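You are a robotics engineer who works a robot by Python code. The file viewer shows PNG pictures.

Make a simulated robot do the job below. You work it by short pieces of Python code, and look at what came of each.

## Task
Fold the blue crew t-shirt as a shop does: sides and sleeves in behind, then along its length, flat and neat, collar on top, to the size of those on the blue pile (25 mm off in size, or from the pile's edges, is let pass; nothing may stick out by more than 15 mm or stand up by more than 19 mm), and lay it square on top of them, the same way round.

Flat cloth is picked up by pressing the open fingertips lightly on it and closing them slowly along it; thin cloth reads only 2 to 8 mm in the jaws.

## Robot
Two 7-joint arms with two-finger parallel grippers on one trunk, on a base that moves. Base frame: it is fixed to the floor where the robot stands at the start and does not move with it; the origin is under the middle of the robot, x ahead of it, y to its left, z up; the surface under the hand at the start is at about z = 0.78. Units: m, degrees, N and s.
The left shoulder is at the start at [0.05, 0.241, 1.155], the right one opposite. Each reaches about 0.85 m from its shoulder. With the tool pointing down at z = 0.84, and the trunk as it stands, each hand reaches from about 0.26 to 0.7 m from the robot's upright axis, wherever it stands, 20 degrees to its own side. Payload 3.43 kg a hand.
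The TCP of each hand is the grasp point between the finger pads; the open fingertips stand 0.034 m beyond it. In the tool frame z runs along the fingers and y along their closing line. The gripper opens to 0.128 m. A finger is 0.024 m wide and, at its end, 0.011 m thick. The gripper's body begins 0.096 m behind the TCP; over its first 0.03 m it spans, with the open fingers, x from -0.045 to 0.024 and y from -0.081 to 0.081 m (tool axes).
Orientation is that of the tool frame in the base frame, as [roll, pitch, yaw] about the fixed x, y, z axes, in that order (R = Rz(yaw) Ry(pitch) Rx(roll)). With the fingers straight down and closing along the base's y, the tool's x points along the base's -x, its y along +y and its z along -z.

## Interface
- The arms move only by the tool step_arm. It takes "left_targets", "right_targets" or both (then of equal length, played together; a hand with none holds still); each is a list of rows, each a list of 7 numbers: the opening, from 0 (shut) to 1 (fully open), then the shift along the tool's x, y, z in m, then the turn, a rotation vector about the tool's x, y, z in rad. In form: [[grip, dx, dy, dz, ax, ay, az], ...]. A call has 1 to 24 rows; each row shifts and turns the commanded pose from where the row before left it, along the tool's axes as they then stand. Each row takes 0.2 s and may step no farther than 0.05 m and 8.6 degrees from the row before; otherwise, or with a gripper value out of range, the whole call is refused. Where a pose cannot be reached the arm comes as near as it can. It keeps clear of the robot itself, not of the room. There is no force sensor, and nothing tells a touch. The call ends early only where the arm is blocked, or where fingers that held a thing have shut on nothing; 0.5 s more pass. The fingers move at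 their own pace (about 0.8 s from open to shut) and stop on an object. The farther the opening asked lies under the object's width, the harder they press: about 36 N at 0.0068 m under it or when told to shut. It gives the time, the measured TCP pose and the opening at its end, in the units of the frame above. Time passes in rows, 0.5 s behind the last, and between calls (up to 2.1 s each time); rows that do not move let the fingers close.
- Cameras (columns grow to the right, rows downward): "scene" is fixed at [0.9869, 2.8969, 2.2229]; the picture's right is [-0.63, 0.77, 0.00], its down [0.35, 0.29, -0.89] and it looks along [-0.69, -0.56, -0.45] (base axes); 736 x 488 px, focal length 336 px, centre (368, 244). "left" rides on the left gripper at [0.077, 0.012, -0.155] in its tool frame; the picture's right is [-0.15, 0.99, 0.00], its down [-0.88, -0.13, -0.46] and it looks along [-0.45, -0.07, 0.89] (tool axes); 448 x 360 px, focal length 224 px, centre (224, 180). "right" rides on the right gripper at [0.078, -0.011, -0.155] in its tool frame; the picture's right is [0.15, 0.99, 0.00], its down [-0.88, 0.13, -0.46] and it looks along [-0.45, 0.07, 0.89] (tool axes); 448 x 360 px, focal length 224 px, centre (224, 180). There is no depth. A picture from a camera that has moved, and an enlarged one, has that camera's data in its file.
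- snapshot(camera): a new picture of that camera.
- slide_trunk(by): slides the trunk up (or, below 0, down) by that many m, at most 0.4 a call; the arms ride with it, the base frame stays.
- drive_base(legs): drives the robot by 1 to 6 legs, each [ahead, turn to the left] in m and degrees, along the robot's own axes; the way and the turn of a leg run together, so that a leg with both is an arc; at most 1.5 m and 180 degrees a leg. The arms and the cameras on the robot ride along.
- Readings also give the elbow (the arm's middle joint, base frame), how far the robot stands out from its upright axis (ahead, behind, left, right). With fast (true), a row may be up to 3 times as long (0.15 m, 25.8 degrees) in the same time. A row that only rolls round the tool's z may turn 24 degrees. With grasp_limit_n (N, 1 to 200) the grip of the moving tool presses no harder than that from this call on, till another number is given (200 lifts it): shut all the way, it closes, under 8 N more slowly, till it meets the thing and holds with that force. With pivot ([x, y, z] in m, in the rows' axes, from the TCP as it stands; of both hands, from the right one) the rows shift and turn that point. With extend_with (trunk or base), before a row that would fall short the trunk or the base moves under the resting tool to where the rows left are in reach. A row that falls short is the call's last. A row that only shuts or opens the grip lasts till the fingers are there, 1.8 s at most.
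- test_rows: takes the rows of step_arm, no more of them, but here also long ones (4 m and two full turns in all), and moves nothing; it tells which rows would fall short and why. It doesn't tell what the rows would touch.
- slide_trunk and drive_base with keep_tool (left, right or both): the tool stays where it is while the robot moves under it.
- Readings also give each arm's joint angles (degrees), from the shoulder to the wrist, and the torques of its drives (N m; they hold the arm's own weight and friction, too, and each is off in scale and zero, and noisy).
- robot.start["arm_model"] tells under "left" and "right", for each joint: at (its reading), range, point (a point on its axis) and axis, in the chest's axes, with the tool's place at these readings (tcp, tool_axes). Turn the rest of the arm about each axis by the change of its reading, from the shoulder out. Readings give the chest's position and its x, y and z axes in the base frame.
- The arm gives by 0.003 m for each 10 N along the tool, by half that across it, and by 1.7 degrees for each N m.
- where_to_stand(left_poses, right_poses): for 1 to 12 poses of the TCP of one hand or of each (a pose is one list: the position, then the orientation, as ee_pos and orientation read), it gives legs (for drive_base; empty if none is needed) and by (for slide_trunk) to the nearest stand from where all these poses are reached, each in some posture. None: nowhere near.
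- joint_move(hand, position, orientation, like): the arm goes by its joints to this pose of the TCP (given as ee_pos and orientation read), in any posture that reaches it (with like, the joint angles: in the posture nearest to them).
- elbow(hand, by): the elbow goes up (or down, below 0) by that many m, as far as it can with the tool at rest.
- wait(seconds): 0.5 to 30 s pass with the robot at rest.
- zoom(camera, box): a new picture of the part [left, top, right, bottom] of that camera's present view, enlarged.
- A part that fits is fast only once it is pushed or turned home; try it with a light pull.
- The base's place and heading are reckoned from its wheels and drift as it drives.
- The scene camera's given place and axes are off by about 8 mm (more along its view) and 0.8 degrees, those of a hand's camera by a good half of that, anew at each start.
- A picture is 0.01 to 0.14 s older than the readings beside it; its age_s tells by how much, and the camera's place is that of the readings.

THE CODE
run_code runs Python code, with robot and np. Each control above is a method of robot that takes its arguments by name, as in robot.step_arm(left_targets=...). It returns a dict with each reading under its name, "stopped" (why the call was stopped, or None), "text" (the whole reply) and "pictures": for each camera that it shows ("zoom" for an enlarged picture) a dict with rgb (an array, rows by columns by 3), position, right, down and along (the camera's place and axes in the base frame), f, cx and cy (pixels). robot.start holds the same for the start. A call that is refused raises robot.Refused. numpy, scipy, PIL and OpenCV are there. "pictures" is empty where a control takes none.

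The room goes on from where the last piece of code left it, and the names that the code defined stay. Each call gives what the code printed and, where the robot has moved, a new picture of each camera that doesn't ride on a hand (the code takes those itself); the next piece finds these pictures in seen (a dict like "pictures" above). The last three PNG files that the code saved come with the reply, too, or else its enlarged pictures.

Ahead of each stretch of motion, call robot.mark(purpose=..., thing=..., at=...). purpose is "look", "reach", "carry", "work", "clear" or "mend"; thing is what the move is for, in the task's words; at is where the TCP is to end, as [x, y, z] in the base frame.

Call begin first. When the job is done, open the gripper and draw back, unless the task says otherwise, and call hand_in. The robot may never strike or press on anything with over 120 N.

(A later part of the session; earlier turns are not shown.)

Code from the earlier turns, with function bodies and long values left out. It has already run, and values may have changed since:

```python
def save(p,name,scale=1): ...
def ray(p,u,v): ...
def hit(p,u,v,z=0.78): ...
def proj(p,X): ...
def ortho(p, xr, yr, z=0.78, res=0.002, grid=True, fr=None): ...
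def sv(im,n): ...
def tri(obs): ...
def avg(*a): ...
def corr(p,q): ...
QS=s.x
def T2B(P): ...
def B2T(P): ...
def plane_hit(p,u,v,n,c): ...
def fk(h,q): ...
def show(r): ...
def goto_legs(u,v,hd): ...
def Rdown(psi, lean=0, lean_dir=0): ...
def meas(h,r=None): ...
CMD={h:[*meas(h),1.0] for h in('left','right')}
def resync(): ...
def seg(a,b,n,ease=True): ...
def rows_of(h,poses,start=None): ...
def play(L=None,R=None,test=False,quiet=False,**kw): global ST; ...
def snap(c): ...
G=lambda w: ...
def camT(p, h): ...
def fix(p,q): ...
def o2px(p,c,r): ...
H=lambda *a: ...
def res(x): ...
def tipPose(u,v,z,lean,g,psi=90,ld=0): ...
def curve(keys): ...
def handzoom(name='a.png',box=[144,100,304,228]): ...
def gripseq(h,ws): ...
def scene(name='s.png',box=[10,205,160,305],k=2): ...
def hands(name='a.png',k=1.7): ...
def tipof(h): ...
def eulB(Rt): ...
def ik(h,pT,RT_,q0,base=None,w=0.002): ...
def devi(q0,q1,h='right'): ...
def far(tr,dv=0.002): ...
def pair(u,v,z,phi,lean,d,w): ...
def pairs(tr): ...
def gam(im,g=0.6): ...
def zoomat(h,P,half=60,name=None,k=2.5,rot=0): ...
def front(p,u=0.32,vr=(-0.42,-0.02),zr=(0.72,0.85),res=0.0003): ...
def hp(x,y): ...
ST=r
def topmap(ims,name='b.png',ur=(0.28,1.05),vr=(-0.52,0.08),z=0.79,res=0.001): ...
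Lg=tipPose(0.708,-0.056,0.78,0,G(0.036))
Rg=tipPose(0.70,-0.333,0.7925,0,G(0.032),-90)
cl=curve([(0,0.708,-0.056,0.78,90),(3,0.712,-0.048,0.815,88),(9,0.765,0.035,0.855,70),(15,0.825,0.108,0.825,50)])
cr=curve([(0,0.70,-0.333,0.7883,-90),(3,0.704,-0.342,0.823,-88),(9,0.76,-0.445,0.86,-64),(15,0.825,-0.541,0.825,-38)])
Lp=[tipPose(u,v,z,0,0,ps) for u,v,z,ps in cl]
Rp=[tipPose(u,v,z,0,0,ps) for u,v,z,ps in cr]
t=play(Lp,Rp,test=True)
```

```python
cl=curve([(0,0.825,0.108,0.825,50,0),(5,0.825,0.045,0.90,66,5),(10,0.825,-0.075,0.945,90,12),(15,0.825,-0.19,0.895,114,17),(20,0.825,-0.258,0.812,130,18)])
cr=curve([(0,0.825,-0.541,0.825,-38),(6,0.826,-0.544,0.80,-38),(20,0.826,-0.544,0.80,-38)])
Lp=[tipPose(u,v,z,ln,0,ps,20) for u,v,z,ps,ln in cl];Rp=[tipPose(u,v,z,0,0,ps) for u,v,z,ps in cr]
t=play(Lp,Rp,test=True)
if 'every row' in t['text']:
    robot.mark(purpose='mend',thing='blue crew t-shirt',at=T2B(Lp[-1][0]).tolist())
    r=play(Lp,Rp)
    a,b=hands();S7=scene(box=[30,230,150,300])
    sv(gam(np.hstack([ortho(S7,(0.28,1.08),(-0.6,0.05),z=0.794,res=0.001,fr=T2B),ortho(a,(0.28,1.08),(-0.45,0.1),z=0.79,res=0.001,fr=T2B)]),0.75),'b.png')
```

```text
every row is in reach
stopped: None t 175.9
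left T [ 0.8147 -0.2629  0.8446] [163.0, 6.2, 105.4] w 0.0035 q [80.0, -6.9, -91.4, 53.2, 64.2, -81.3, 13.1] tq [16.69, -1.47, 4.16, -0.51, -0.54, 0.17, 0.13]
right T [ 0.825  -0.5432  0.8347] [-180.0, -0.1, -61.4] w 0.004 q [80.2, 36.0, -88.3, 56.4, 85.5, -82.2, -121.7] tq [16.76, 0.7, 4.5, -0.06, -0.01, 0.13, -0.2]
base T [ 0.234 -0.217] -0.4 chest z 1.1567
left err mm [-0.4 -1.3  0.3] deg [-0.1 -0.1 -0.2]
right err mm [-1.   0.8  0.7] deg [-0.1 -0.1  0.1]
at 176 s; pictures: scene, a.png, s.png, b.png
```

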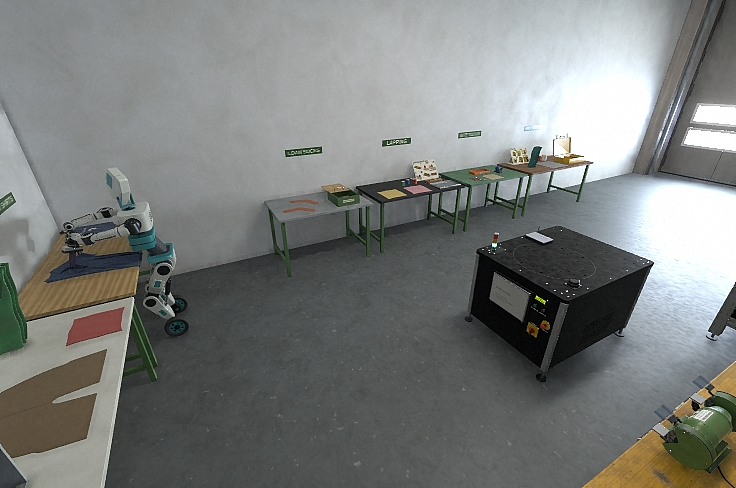

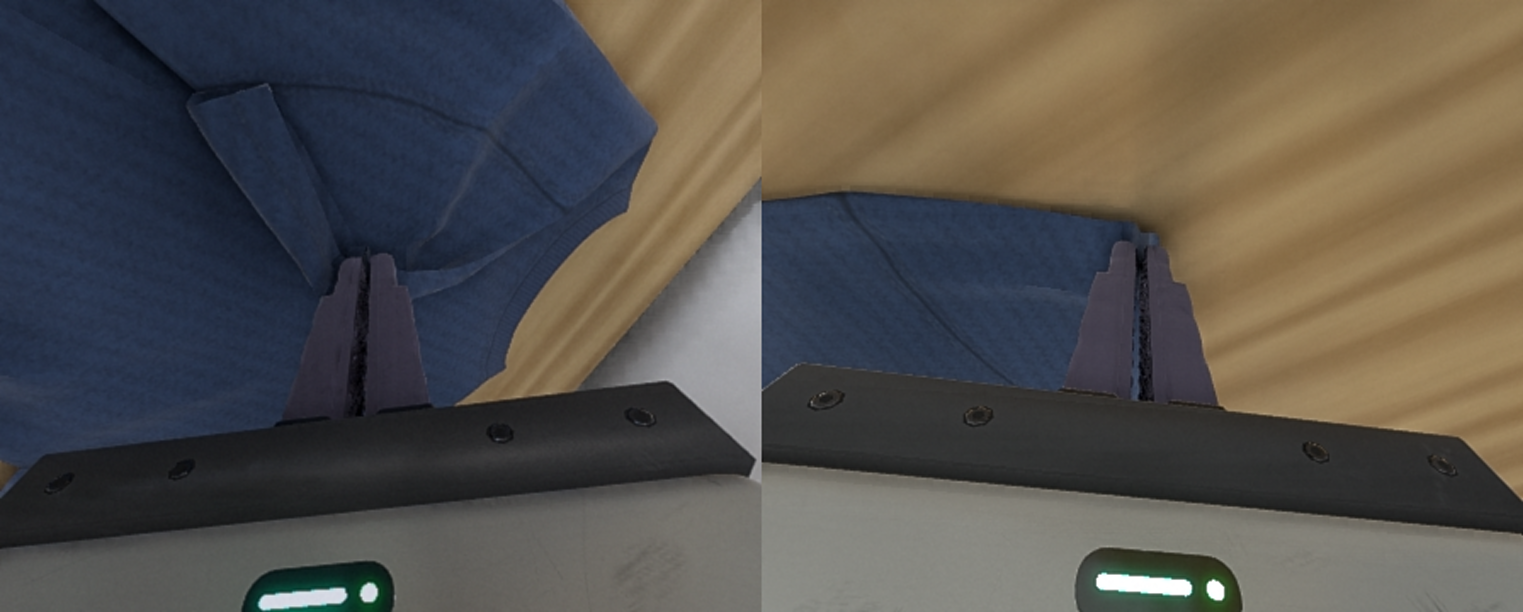

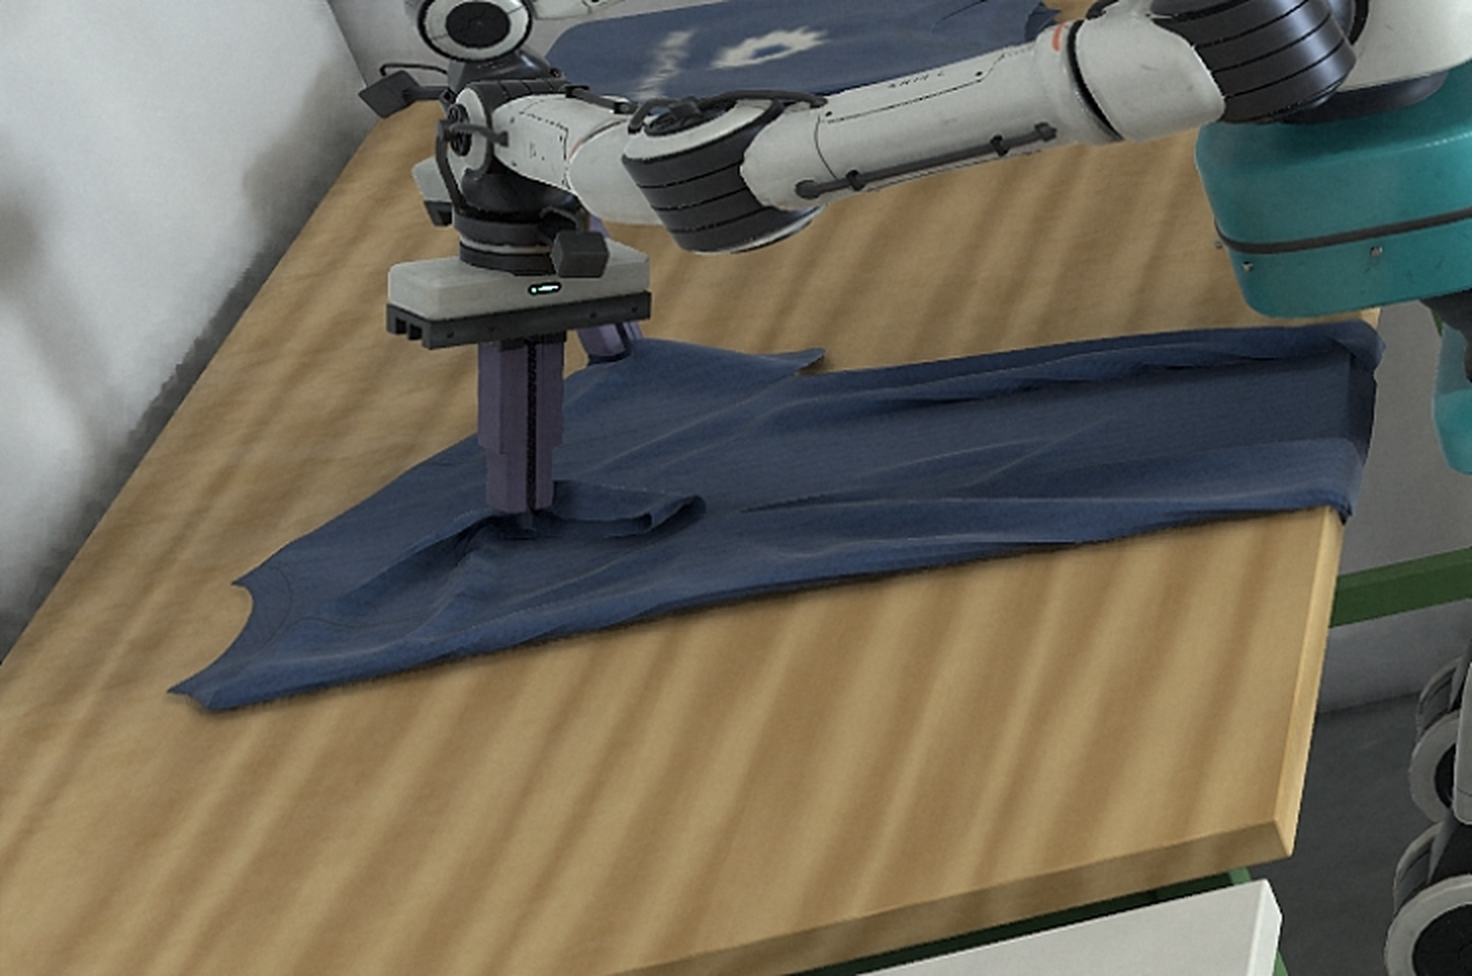

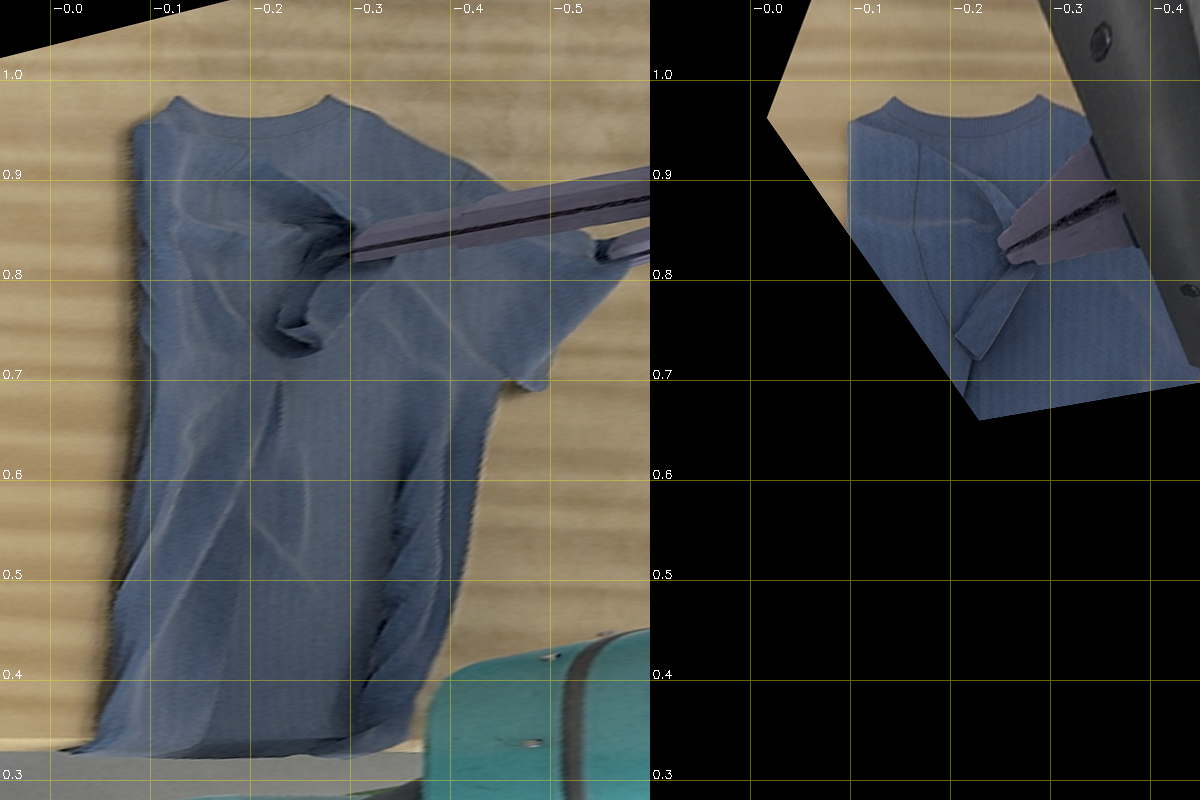

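```python
print(tipof('left'),tipof('right'))
a,b=hands()
```

```text
[ 0.825 -0.258  0.812] [ 0.826 -0.544  0.8  ]
at 176 s; pictures: a.png
```

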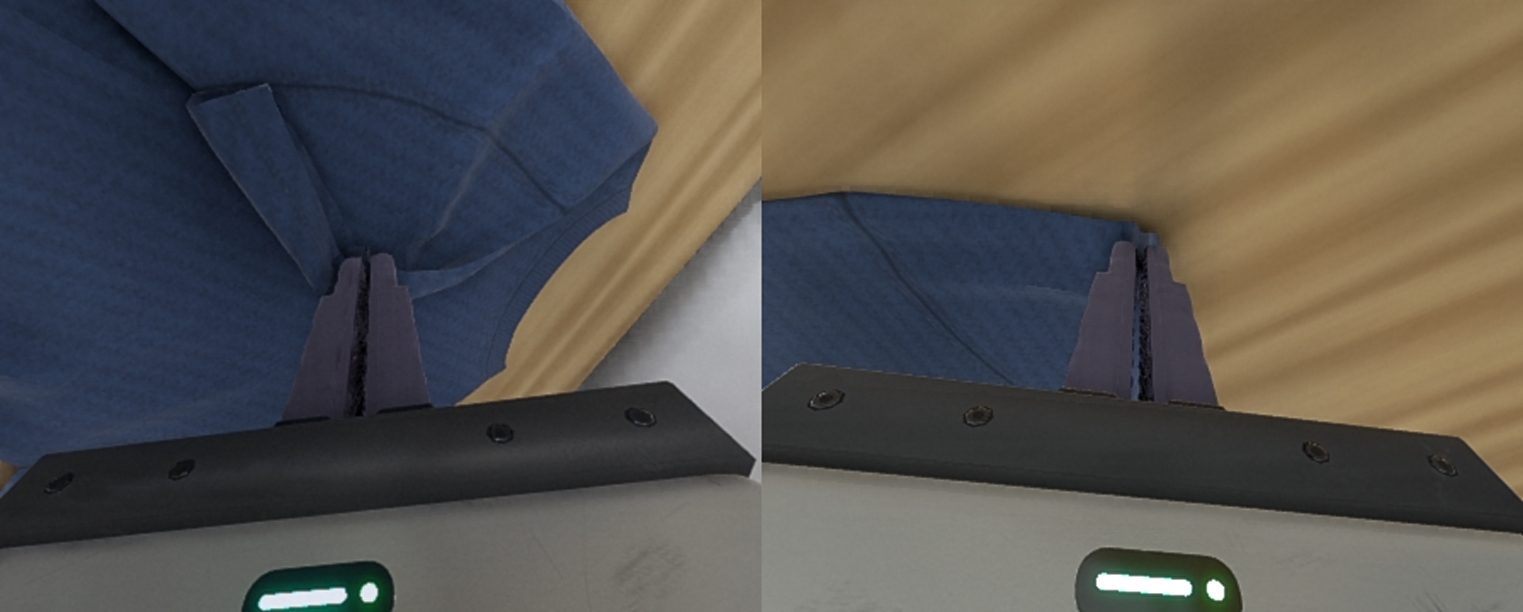

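```python
topmap([a,b],ur=(0.28,1.05),vr=(-0.62,0.08))
s=scene()
print(ST['text'])
```

```text
t: 175.9
left_ee_pos: [0.642, -0.5663, 0.8446]
left_orientation: [163.0, 6.2, 105.4]
left_grip_width: 0.0035
left_joint angles: [80.0, -6.9, -91.4, 53.2, 64.2, -81.3, 13.1]
left_joint torques: [16.69, -1.47, 4.16, -0.51, -0.54, 0.17, 0.13]
left_elbow: [0.52, -0.267, 1.103]
right_ee_pos: [0.5395, -0.8274, 0.8347]
right_orientation: [-180.0, -0.1, -61.4]
right_grip_width: 0.004
right_joint angles: [80.2, 36.0, -88.3, 56.4, 85.5, -82.2, -121.7]
right_joint torques: [16.76, 0.7, 4.5, -0.06, -0.01, 0.13, -0.2]
right_elbow: [0.244, -0.791, 1.113]
left joints allow a turn about the tool's z of: [180.0, -170.0]
right joints allow a turn about the tool's z of: [290.0, -50.0]
trunk travel left (down, up): [-0.328, 0.073]
robot x, y, heading: [0.1278, -0.2928, -23.9]
stands out: [0.68, 0.28, 0.3, 0.46]
chest position: [0.125, -0.2938, 1.1567]
chest axes: [[0.9153, -0.4028, 0.0001], [0.4028, 0.9153, 0.0], [0.0, 0.0001, 1.0]]
at 176 s; pictures: b.png, s.png
```

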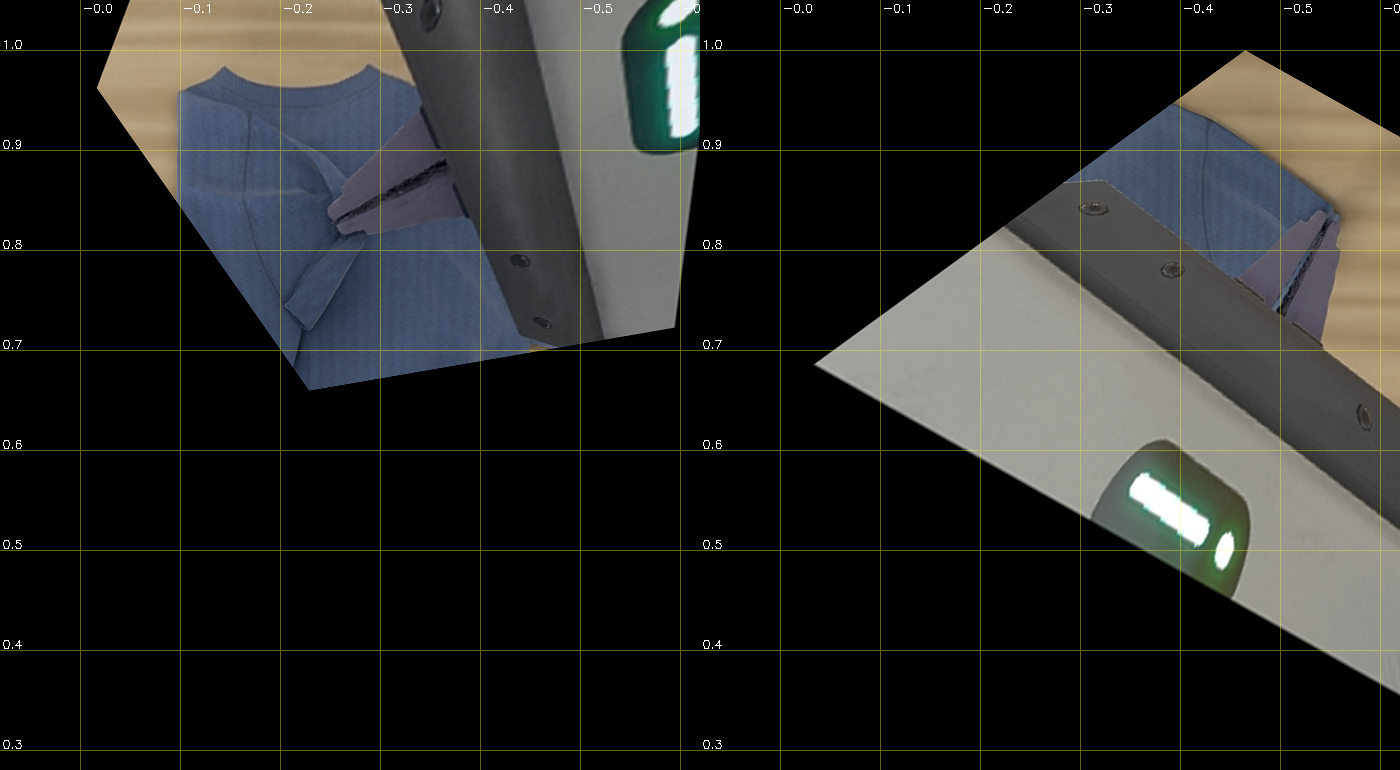

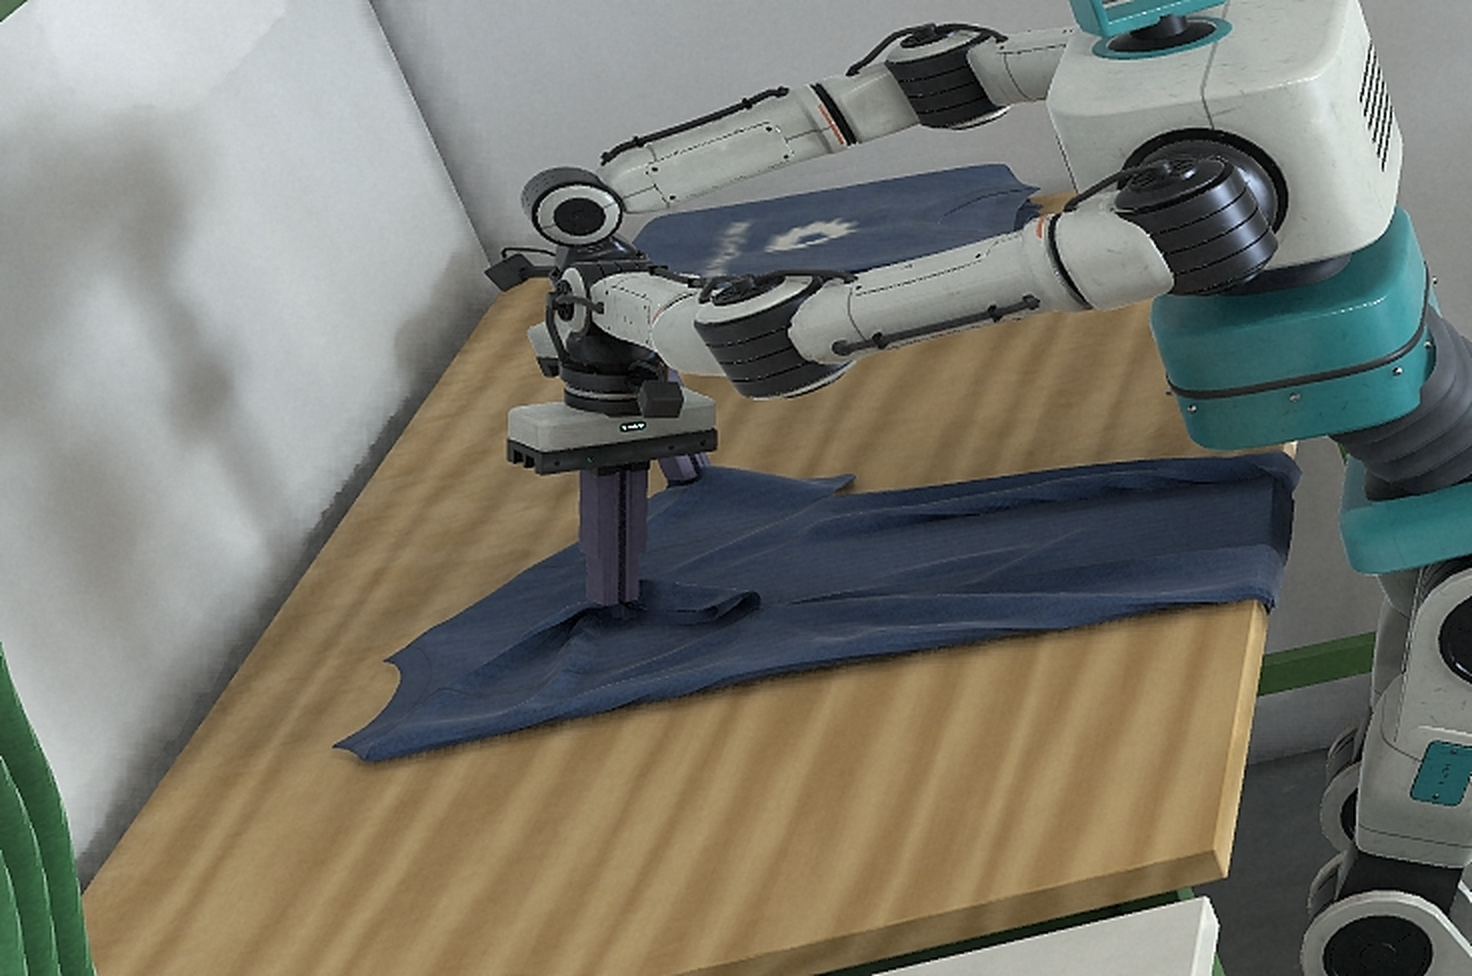

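```python
tr=curve([(0,0.825,-0.258,0.812,18,0.0,130,20),(1,0.825,-0.258,0.806,18,0.0,130,20)])
L1=[tipPose(0.825,-0.258,0.803,18,G(0.016),130,20)]*1+[tipPose(0.825,-0.258,0.800,18,G(0.016),130,20)]*3
tr=curve([(0,0.825,-0.258,0.800,18,0.016,130,20),(3,0.803,-0.285,0.799,16,0.018,130,20),(5,0.793,-0.297,0.808,15,0.022,130,20),(8,0.775,-0.28,0.875,12,0.03,125,20),(13,0.73,-0.12,0.96,6,0.032,105,20),(18,0.70,0.02,0.98,0,0.032,90,20)])
L2=[tipPose(k[0],k[1],k[2],k[3],G(k[4]),k[5],k[6]) for k in tr]
t=play(L1+L2,test=True)
if 'every row' in t['text']:
    robot.mark(purpose='clear',thing='blue crew t-shirt',at=T2B(L2[-1][0]).tolist())
    r=play(L1+L2)
    a,b=hands();topmap([a,b],ur=(0.28,1.05),vr=(-0.62,0.08));s=scene()
```

```text
every row is in reach
stopped: None t 181.3
left T [0.7004 0.0191 1.0142] [179.8, 0.1, 66.5] w 0.0317 q [94.9, 47.8, -79.5, 98.8, 95.4, -103.3, -37.8] tq [13.34, 0.2, 5.73, -1.64, -0.1, 0.11, 0.02]
right T [ 0.8249 -0.5436  0.8343] [-180.0, -0.1, -61.4] w 0.004 q [80.2, 36.1, -88.2, 56.5, 85.6, -82.2, -121.7] tq [16.45, 0.82, 4.61, 0.22, -0.01, 0.17, -0.2]
base T [ 0.234 -0.217] -0.4 chest z 1.1556
left err mm [ 0.4 -0.9  0.2] deg [-0.1 -0.2  0. ]
at 181 s; pictures: scene, a.png, b.png, s.png
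```

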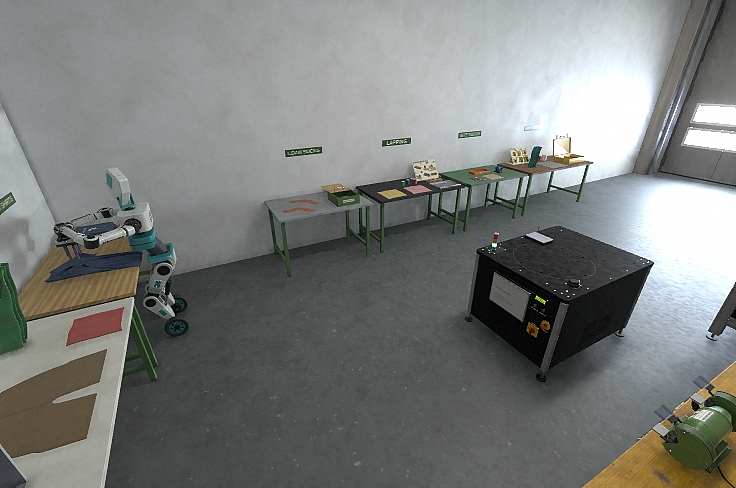

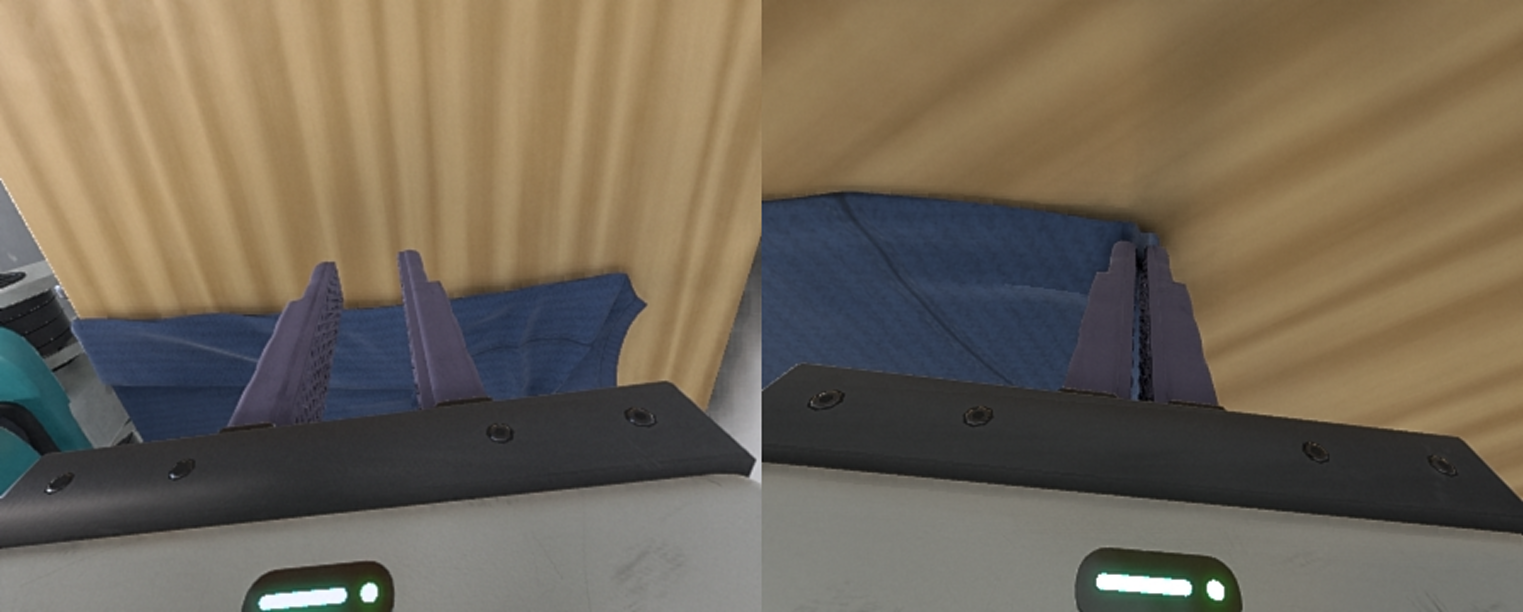

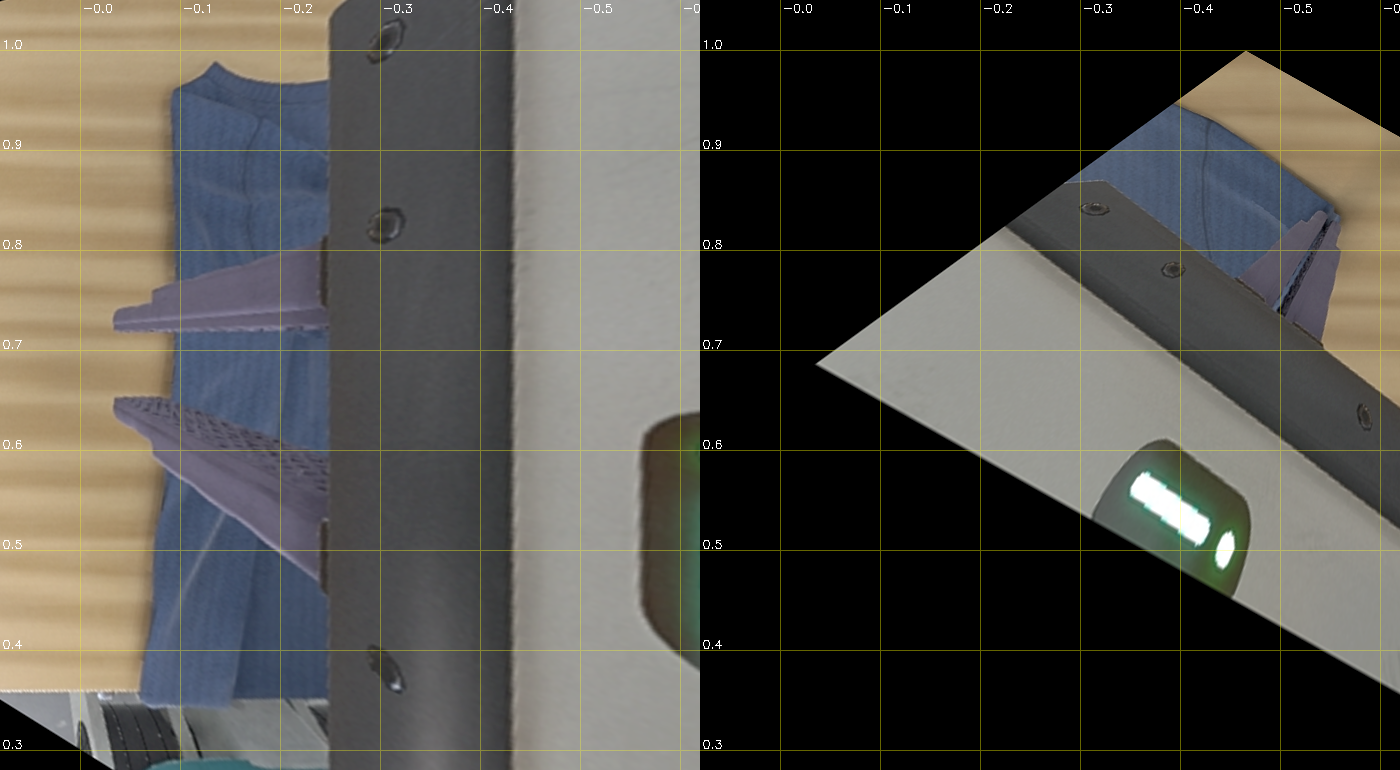

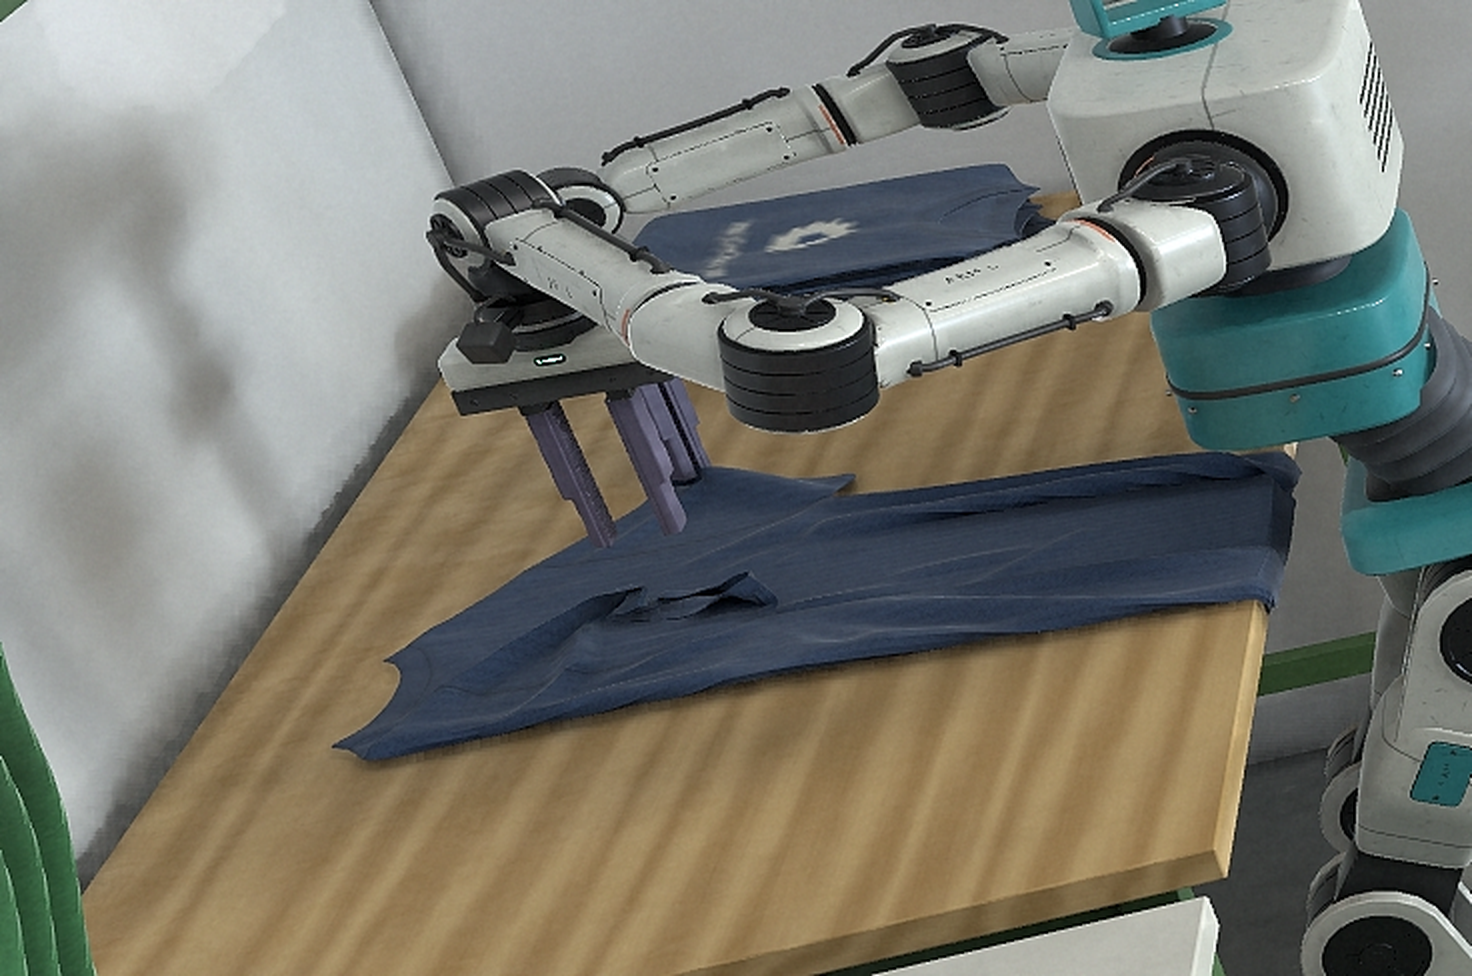

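```python
s=scene('s.png',[42,250,102,290],2)
for px in [(625,590),(748,573),(775,602),(610,618),(640,590)]:
    # pixel in previous s.png
    pass
s0=corr(robot.zoom(camera='scene',box=[10,205,160,305])['pictures']['zoom'],QS)
topmap([s0],'b.png',ur=(0.28,1.05),vr=(-0.62,0.08),z=0.796)
```

```text
at 181 s; pictures: s.png, b.png
```

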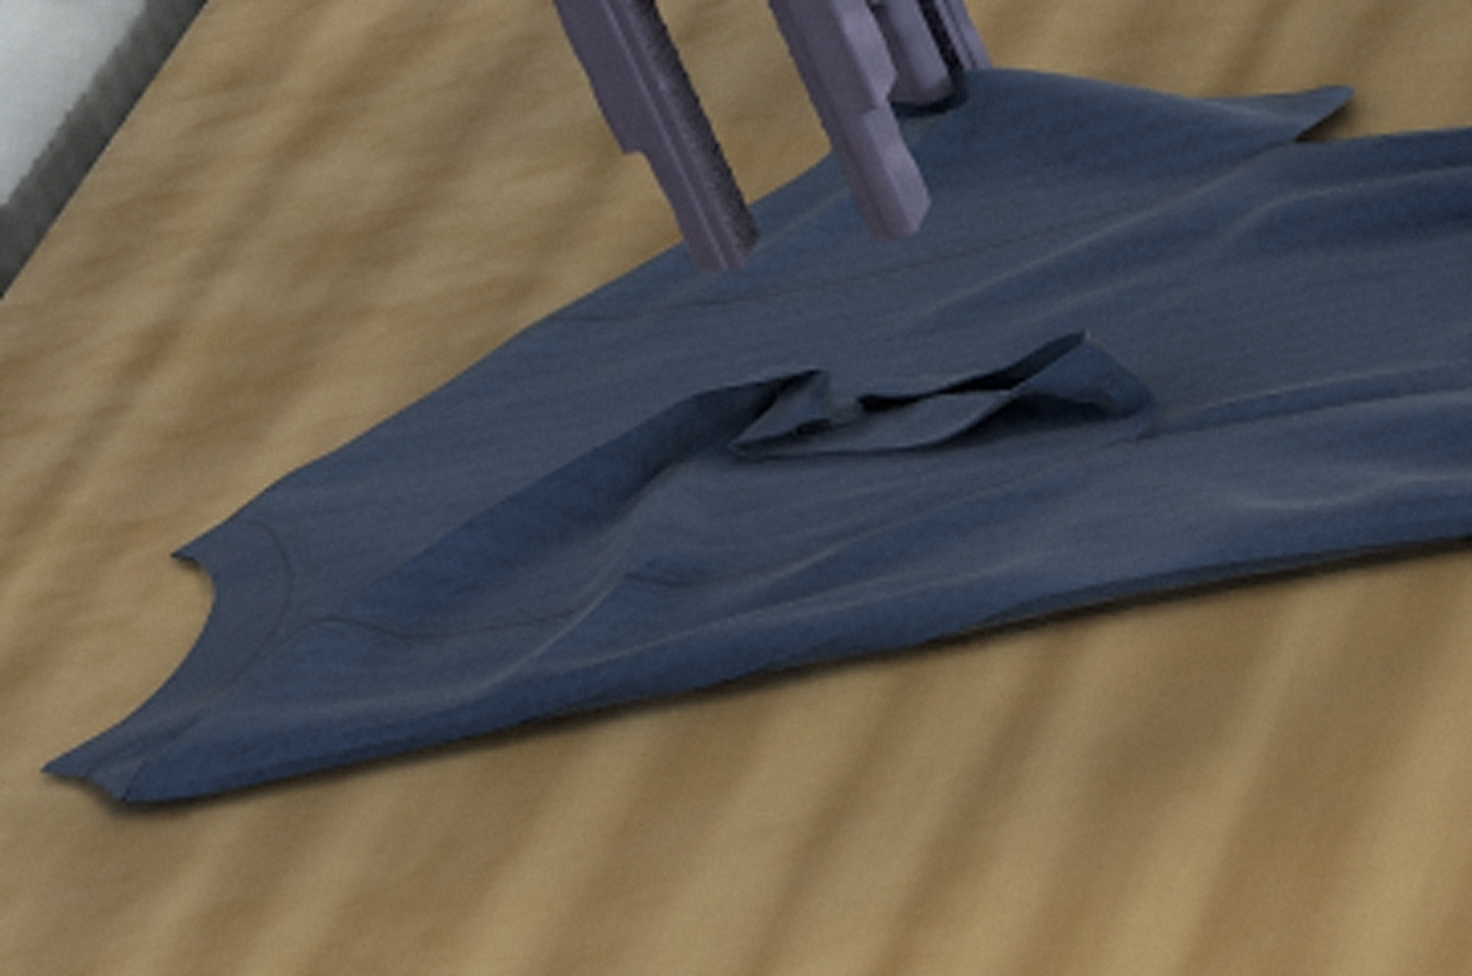

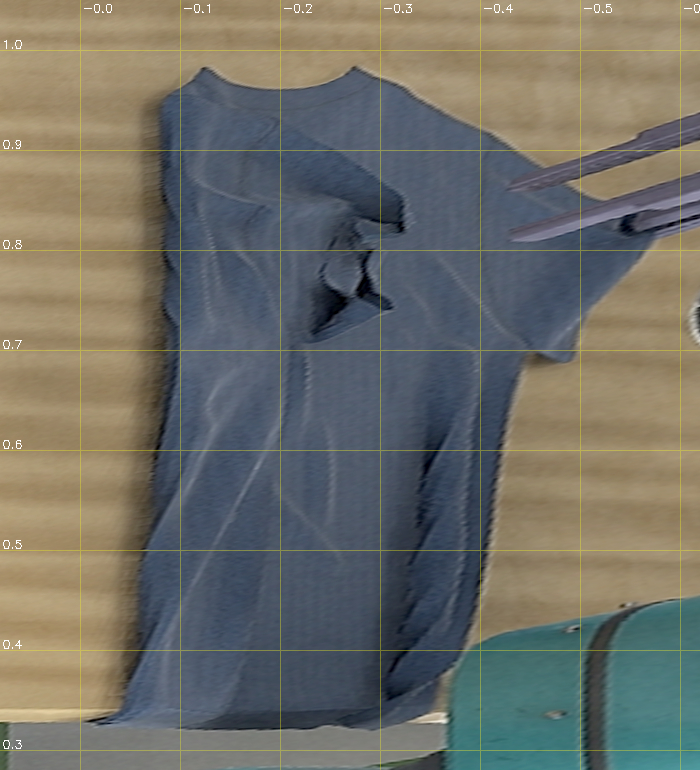

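```python
tr=curve([(0,0.70,0.02,0.98,0,0.032,90),(5,0.79,-0.11,0.88,5,0.06,74),(8,0.815,-0.178,0.812,6,0.06,66),(10,0.808,-0.195,0.7948,6,0.06,66),(14,0.781,-0.257,0.7942,6,0.06,66),(18,0.756,-0.314,0.7935,6,0.06,66),(20,0.748,-0.322,0.812,6,0.06,68),(24,0.745,-0.25,0.91,4,0.05,80)])
L=[tipPose(k[0],k[1],k[2],k[3],G(k[4]),k[5],k[5]-180) for k in tr]
t=play(L,test=True)
if 'every row' in t['text']:
    robot.mark(purpose='work',thing='blue crew t-shirt',at=T2B(L[17][0]).tolist())
    r=play(L)
    a,b=hands();topmap([a,b],ur=(0.28,1.05),vr=(-0.62,0.08));s=scene('s.png',[42,245,112,292],2)
```

```text
every row is in reach
stopped: None t 186.7
left T [ 0.7461 -0.2485  0.9445] [179.9, 3.9, 56.5] w 0.0495 q [88.6, 4.2, -82.9, 66.9, 88.3, -92.8, -37.2] tq [16.26, -0.42, 5.03, -0.74, 0.05, 0.06, 0.0]
right T [ 0.825  -0.5436  0.8342] [-179.9, -0.1, -61.4] w 0.004 q [80.3, 36.1, -88.2, 56.5, 85.6, -82.3, -121.7] tq [16.79, 1.13, 4.78, -0.18, 0.06, 0.08, -0.21]
base T [ 0.234 -0.217] -0.4 chest z 1.1553
left err mm [ 0.7 -0.8  0.6] deg [ 0.1 -0.1  0. ]
at 187 s; pictures: scene, a.png, b.png, s.png
```

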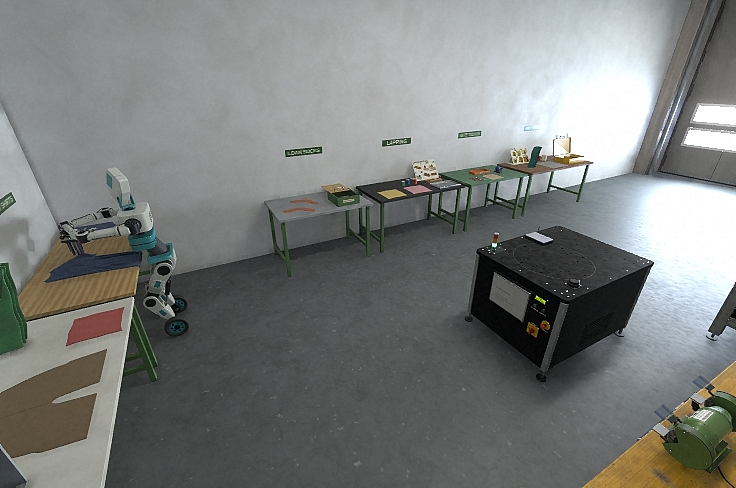

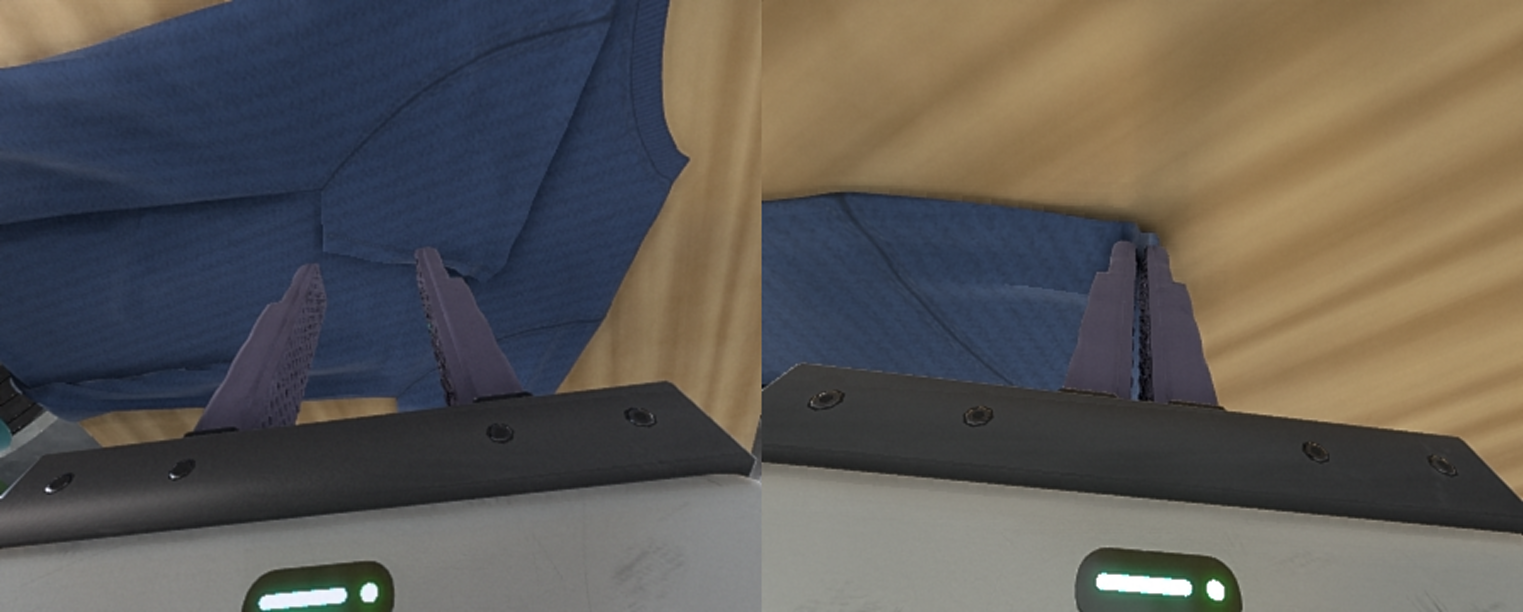

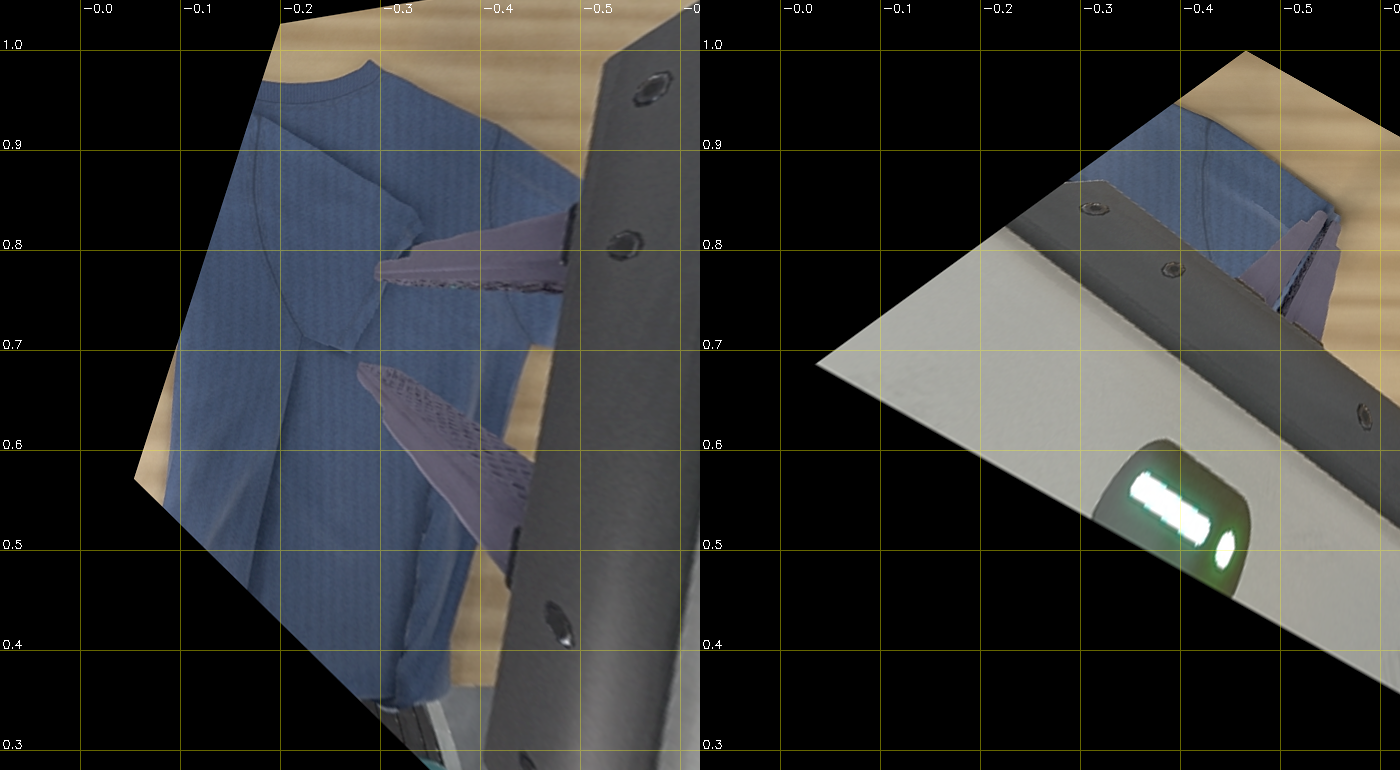

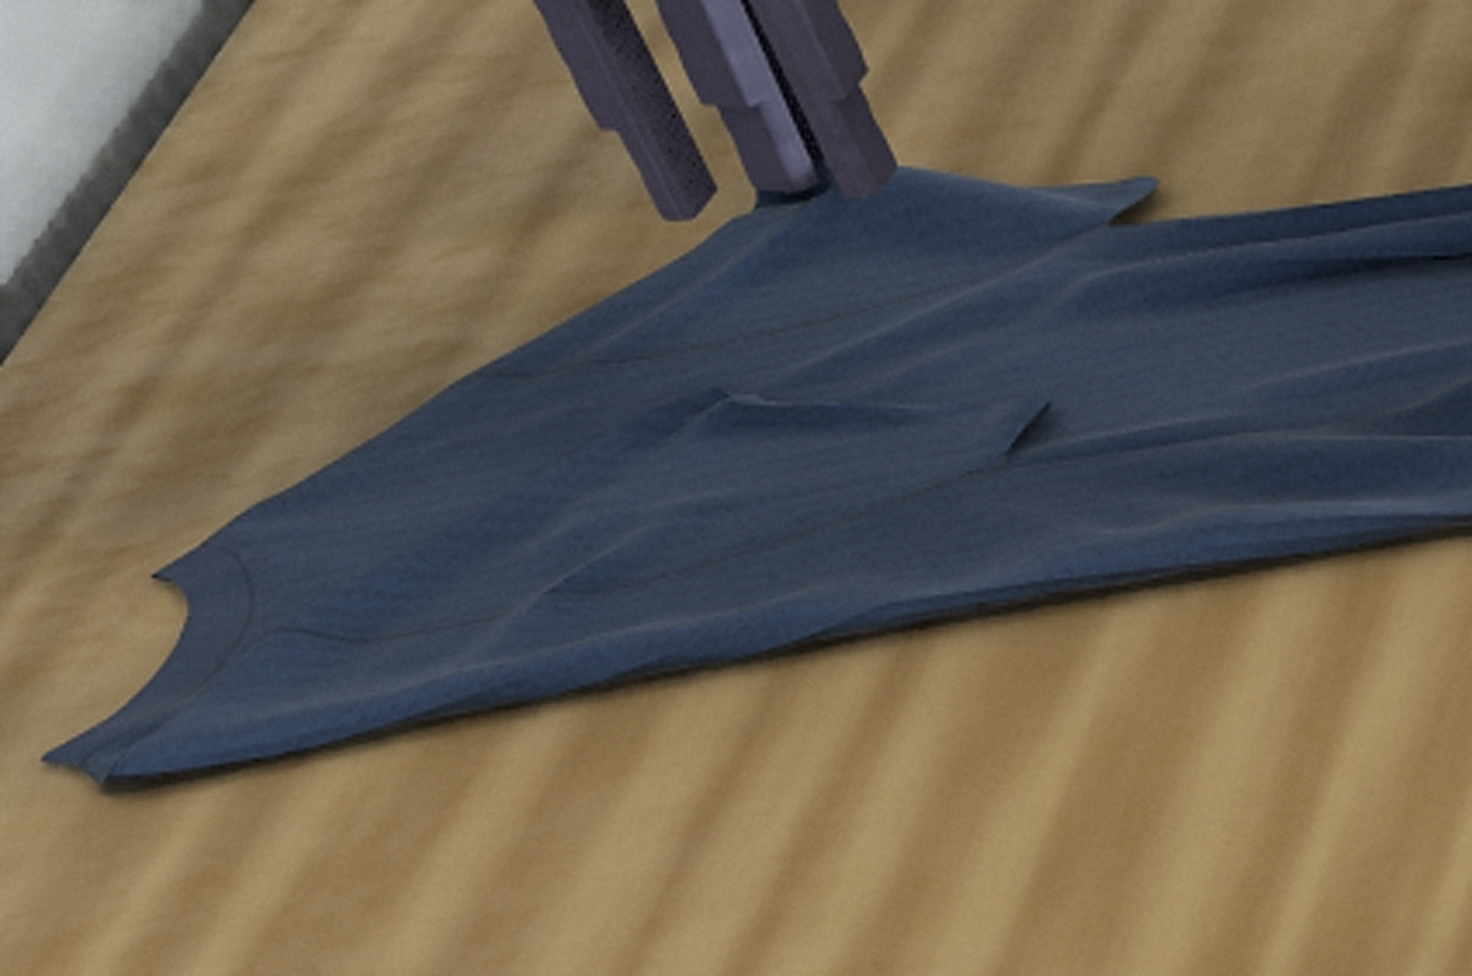

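```python
trR=curve([(0,0.826,-0.544,0.80,0,-38),(2,0.826,-0.540,0.815,0,-39),(6,0.826,-0.505,0.875,3,-50),(10,0.826,-0.43,0.925,7,-70),(13,0.826,-0.36,0.938,10,-88),(17,0.826,-0.28,0.903,14,-108),(21,0.825,-0.232,0.848,17,-121),(24,0.825,-0.218,0.818,18,-125)])
R=[tipPose(k[0],k[1],k[2],k[3],0.0,k[4],-20) for k in trR]
Lt=tipPose(0.62,0.0,0.95,0,G(0.032),90,0)
L=seg(CMD['left'],Lt,11)+[Lt]*13
t=play(L,R,test=True)
if 'every row' in t['text']:
    robot.mark(purpose='work',thing='blue crew t-shirt',at=T2B(R[-1][0]).tolist())
    r=play(L,R)
    a,b=hands();topmap([a,b],ur=(0.28,1.05),vr=(-0.52,0.08));s=scene('s.png',[40,235,150,300],2)
```

```text
every row is in reach
stopped: None t 192.0
left T [ 6.200e-01 -3.000e-04  9.847e-01] [179.9, -0.1, 66.5] w 0.0317 q [89.2, 53.8, -76.4, 119.1, 95.9, -101.6, -23.9] tq [11.32, 0.49, 5.15, -1.52, -0.08, 0.11, 0.05]
right T [ 0.8143 -0.2142  0.8505] [-162.4, 4.5, -147.8] w 0.0037 q [81.3, 0.0, -92.4, 61.6, 65.3, -81.7, 9.2] tq [16.25, -0.8, 4.49, 0.73, -0.4, 0.09, 0.01]
base T [ 0.234 -0.217] -0.4 chest z 1.1568
left err mm [-0.  -0.3  0.7] deg [ 0.1 -0.1  0. ]
right err mm [-0.8  0.2  0.2] deg [-0.2 -0.1  0. ]
at 192 s; pictures: scene, a.png, b.png, s.png
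```

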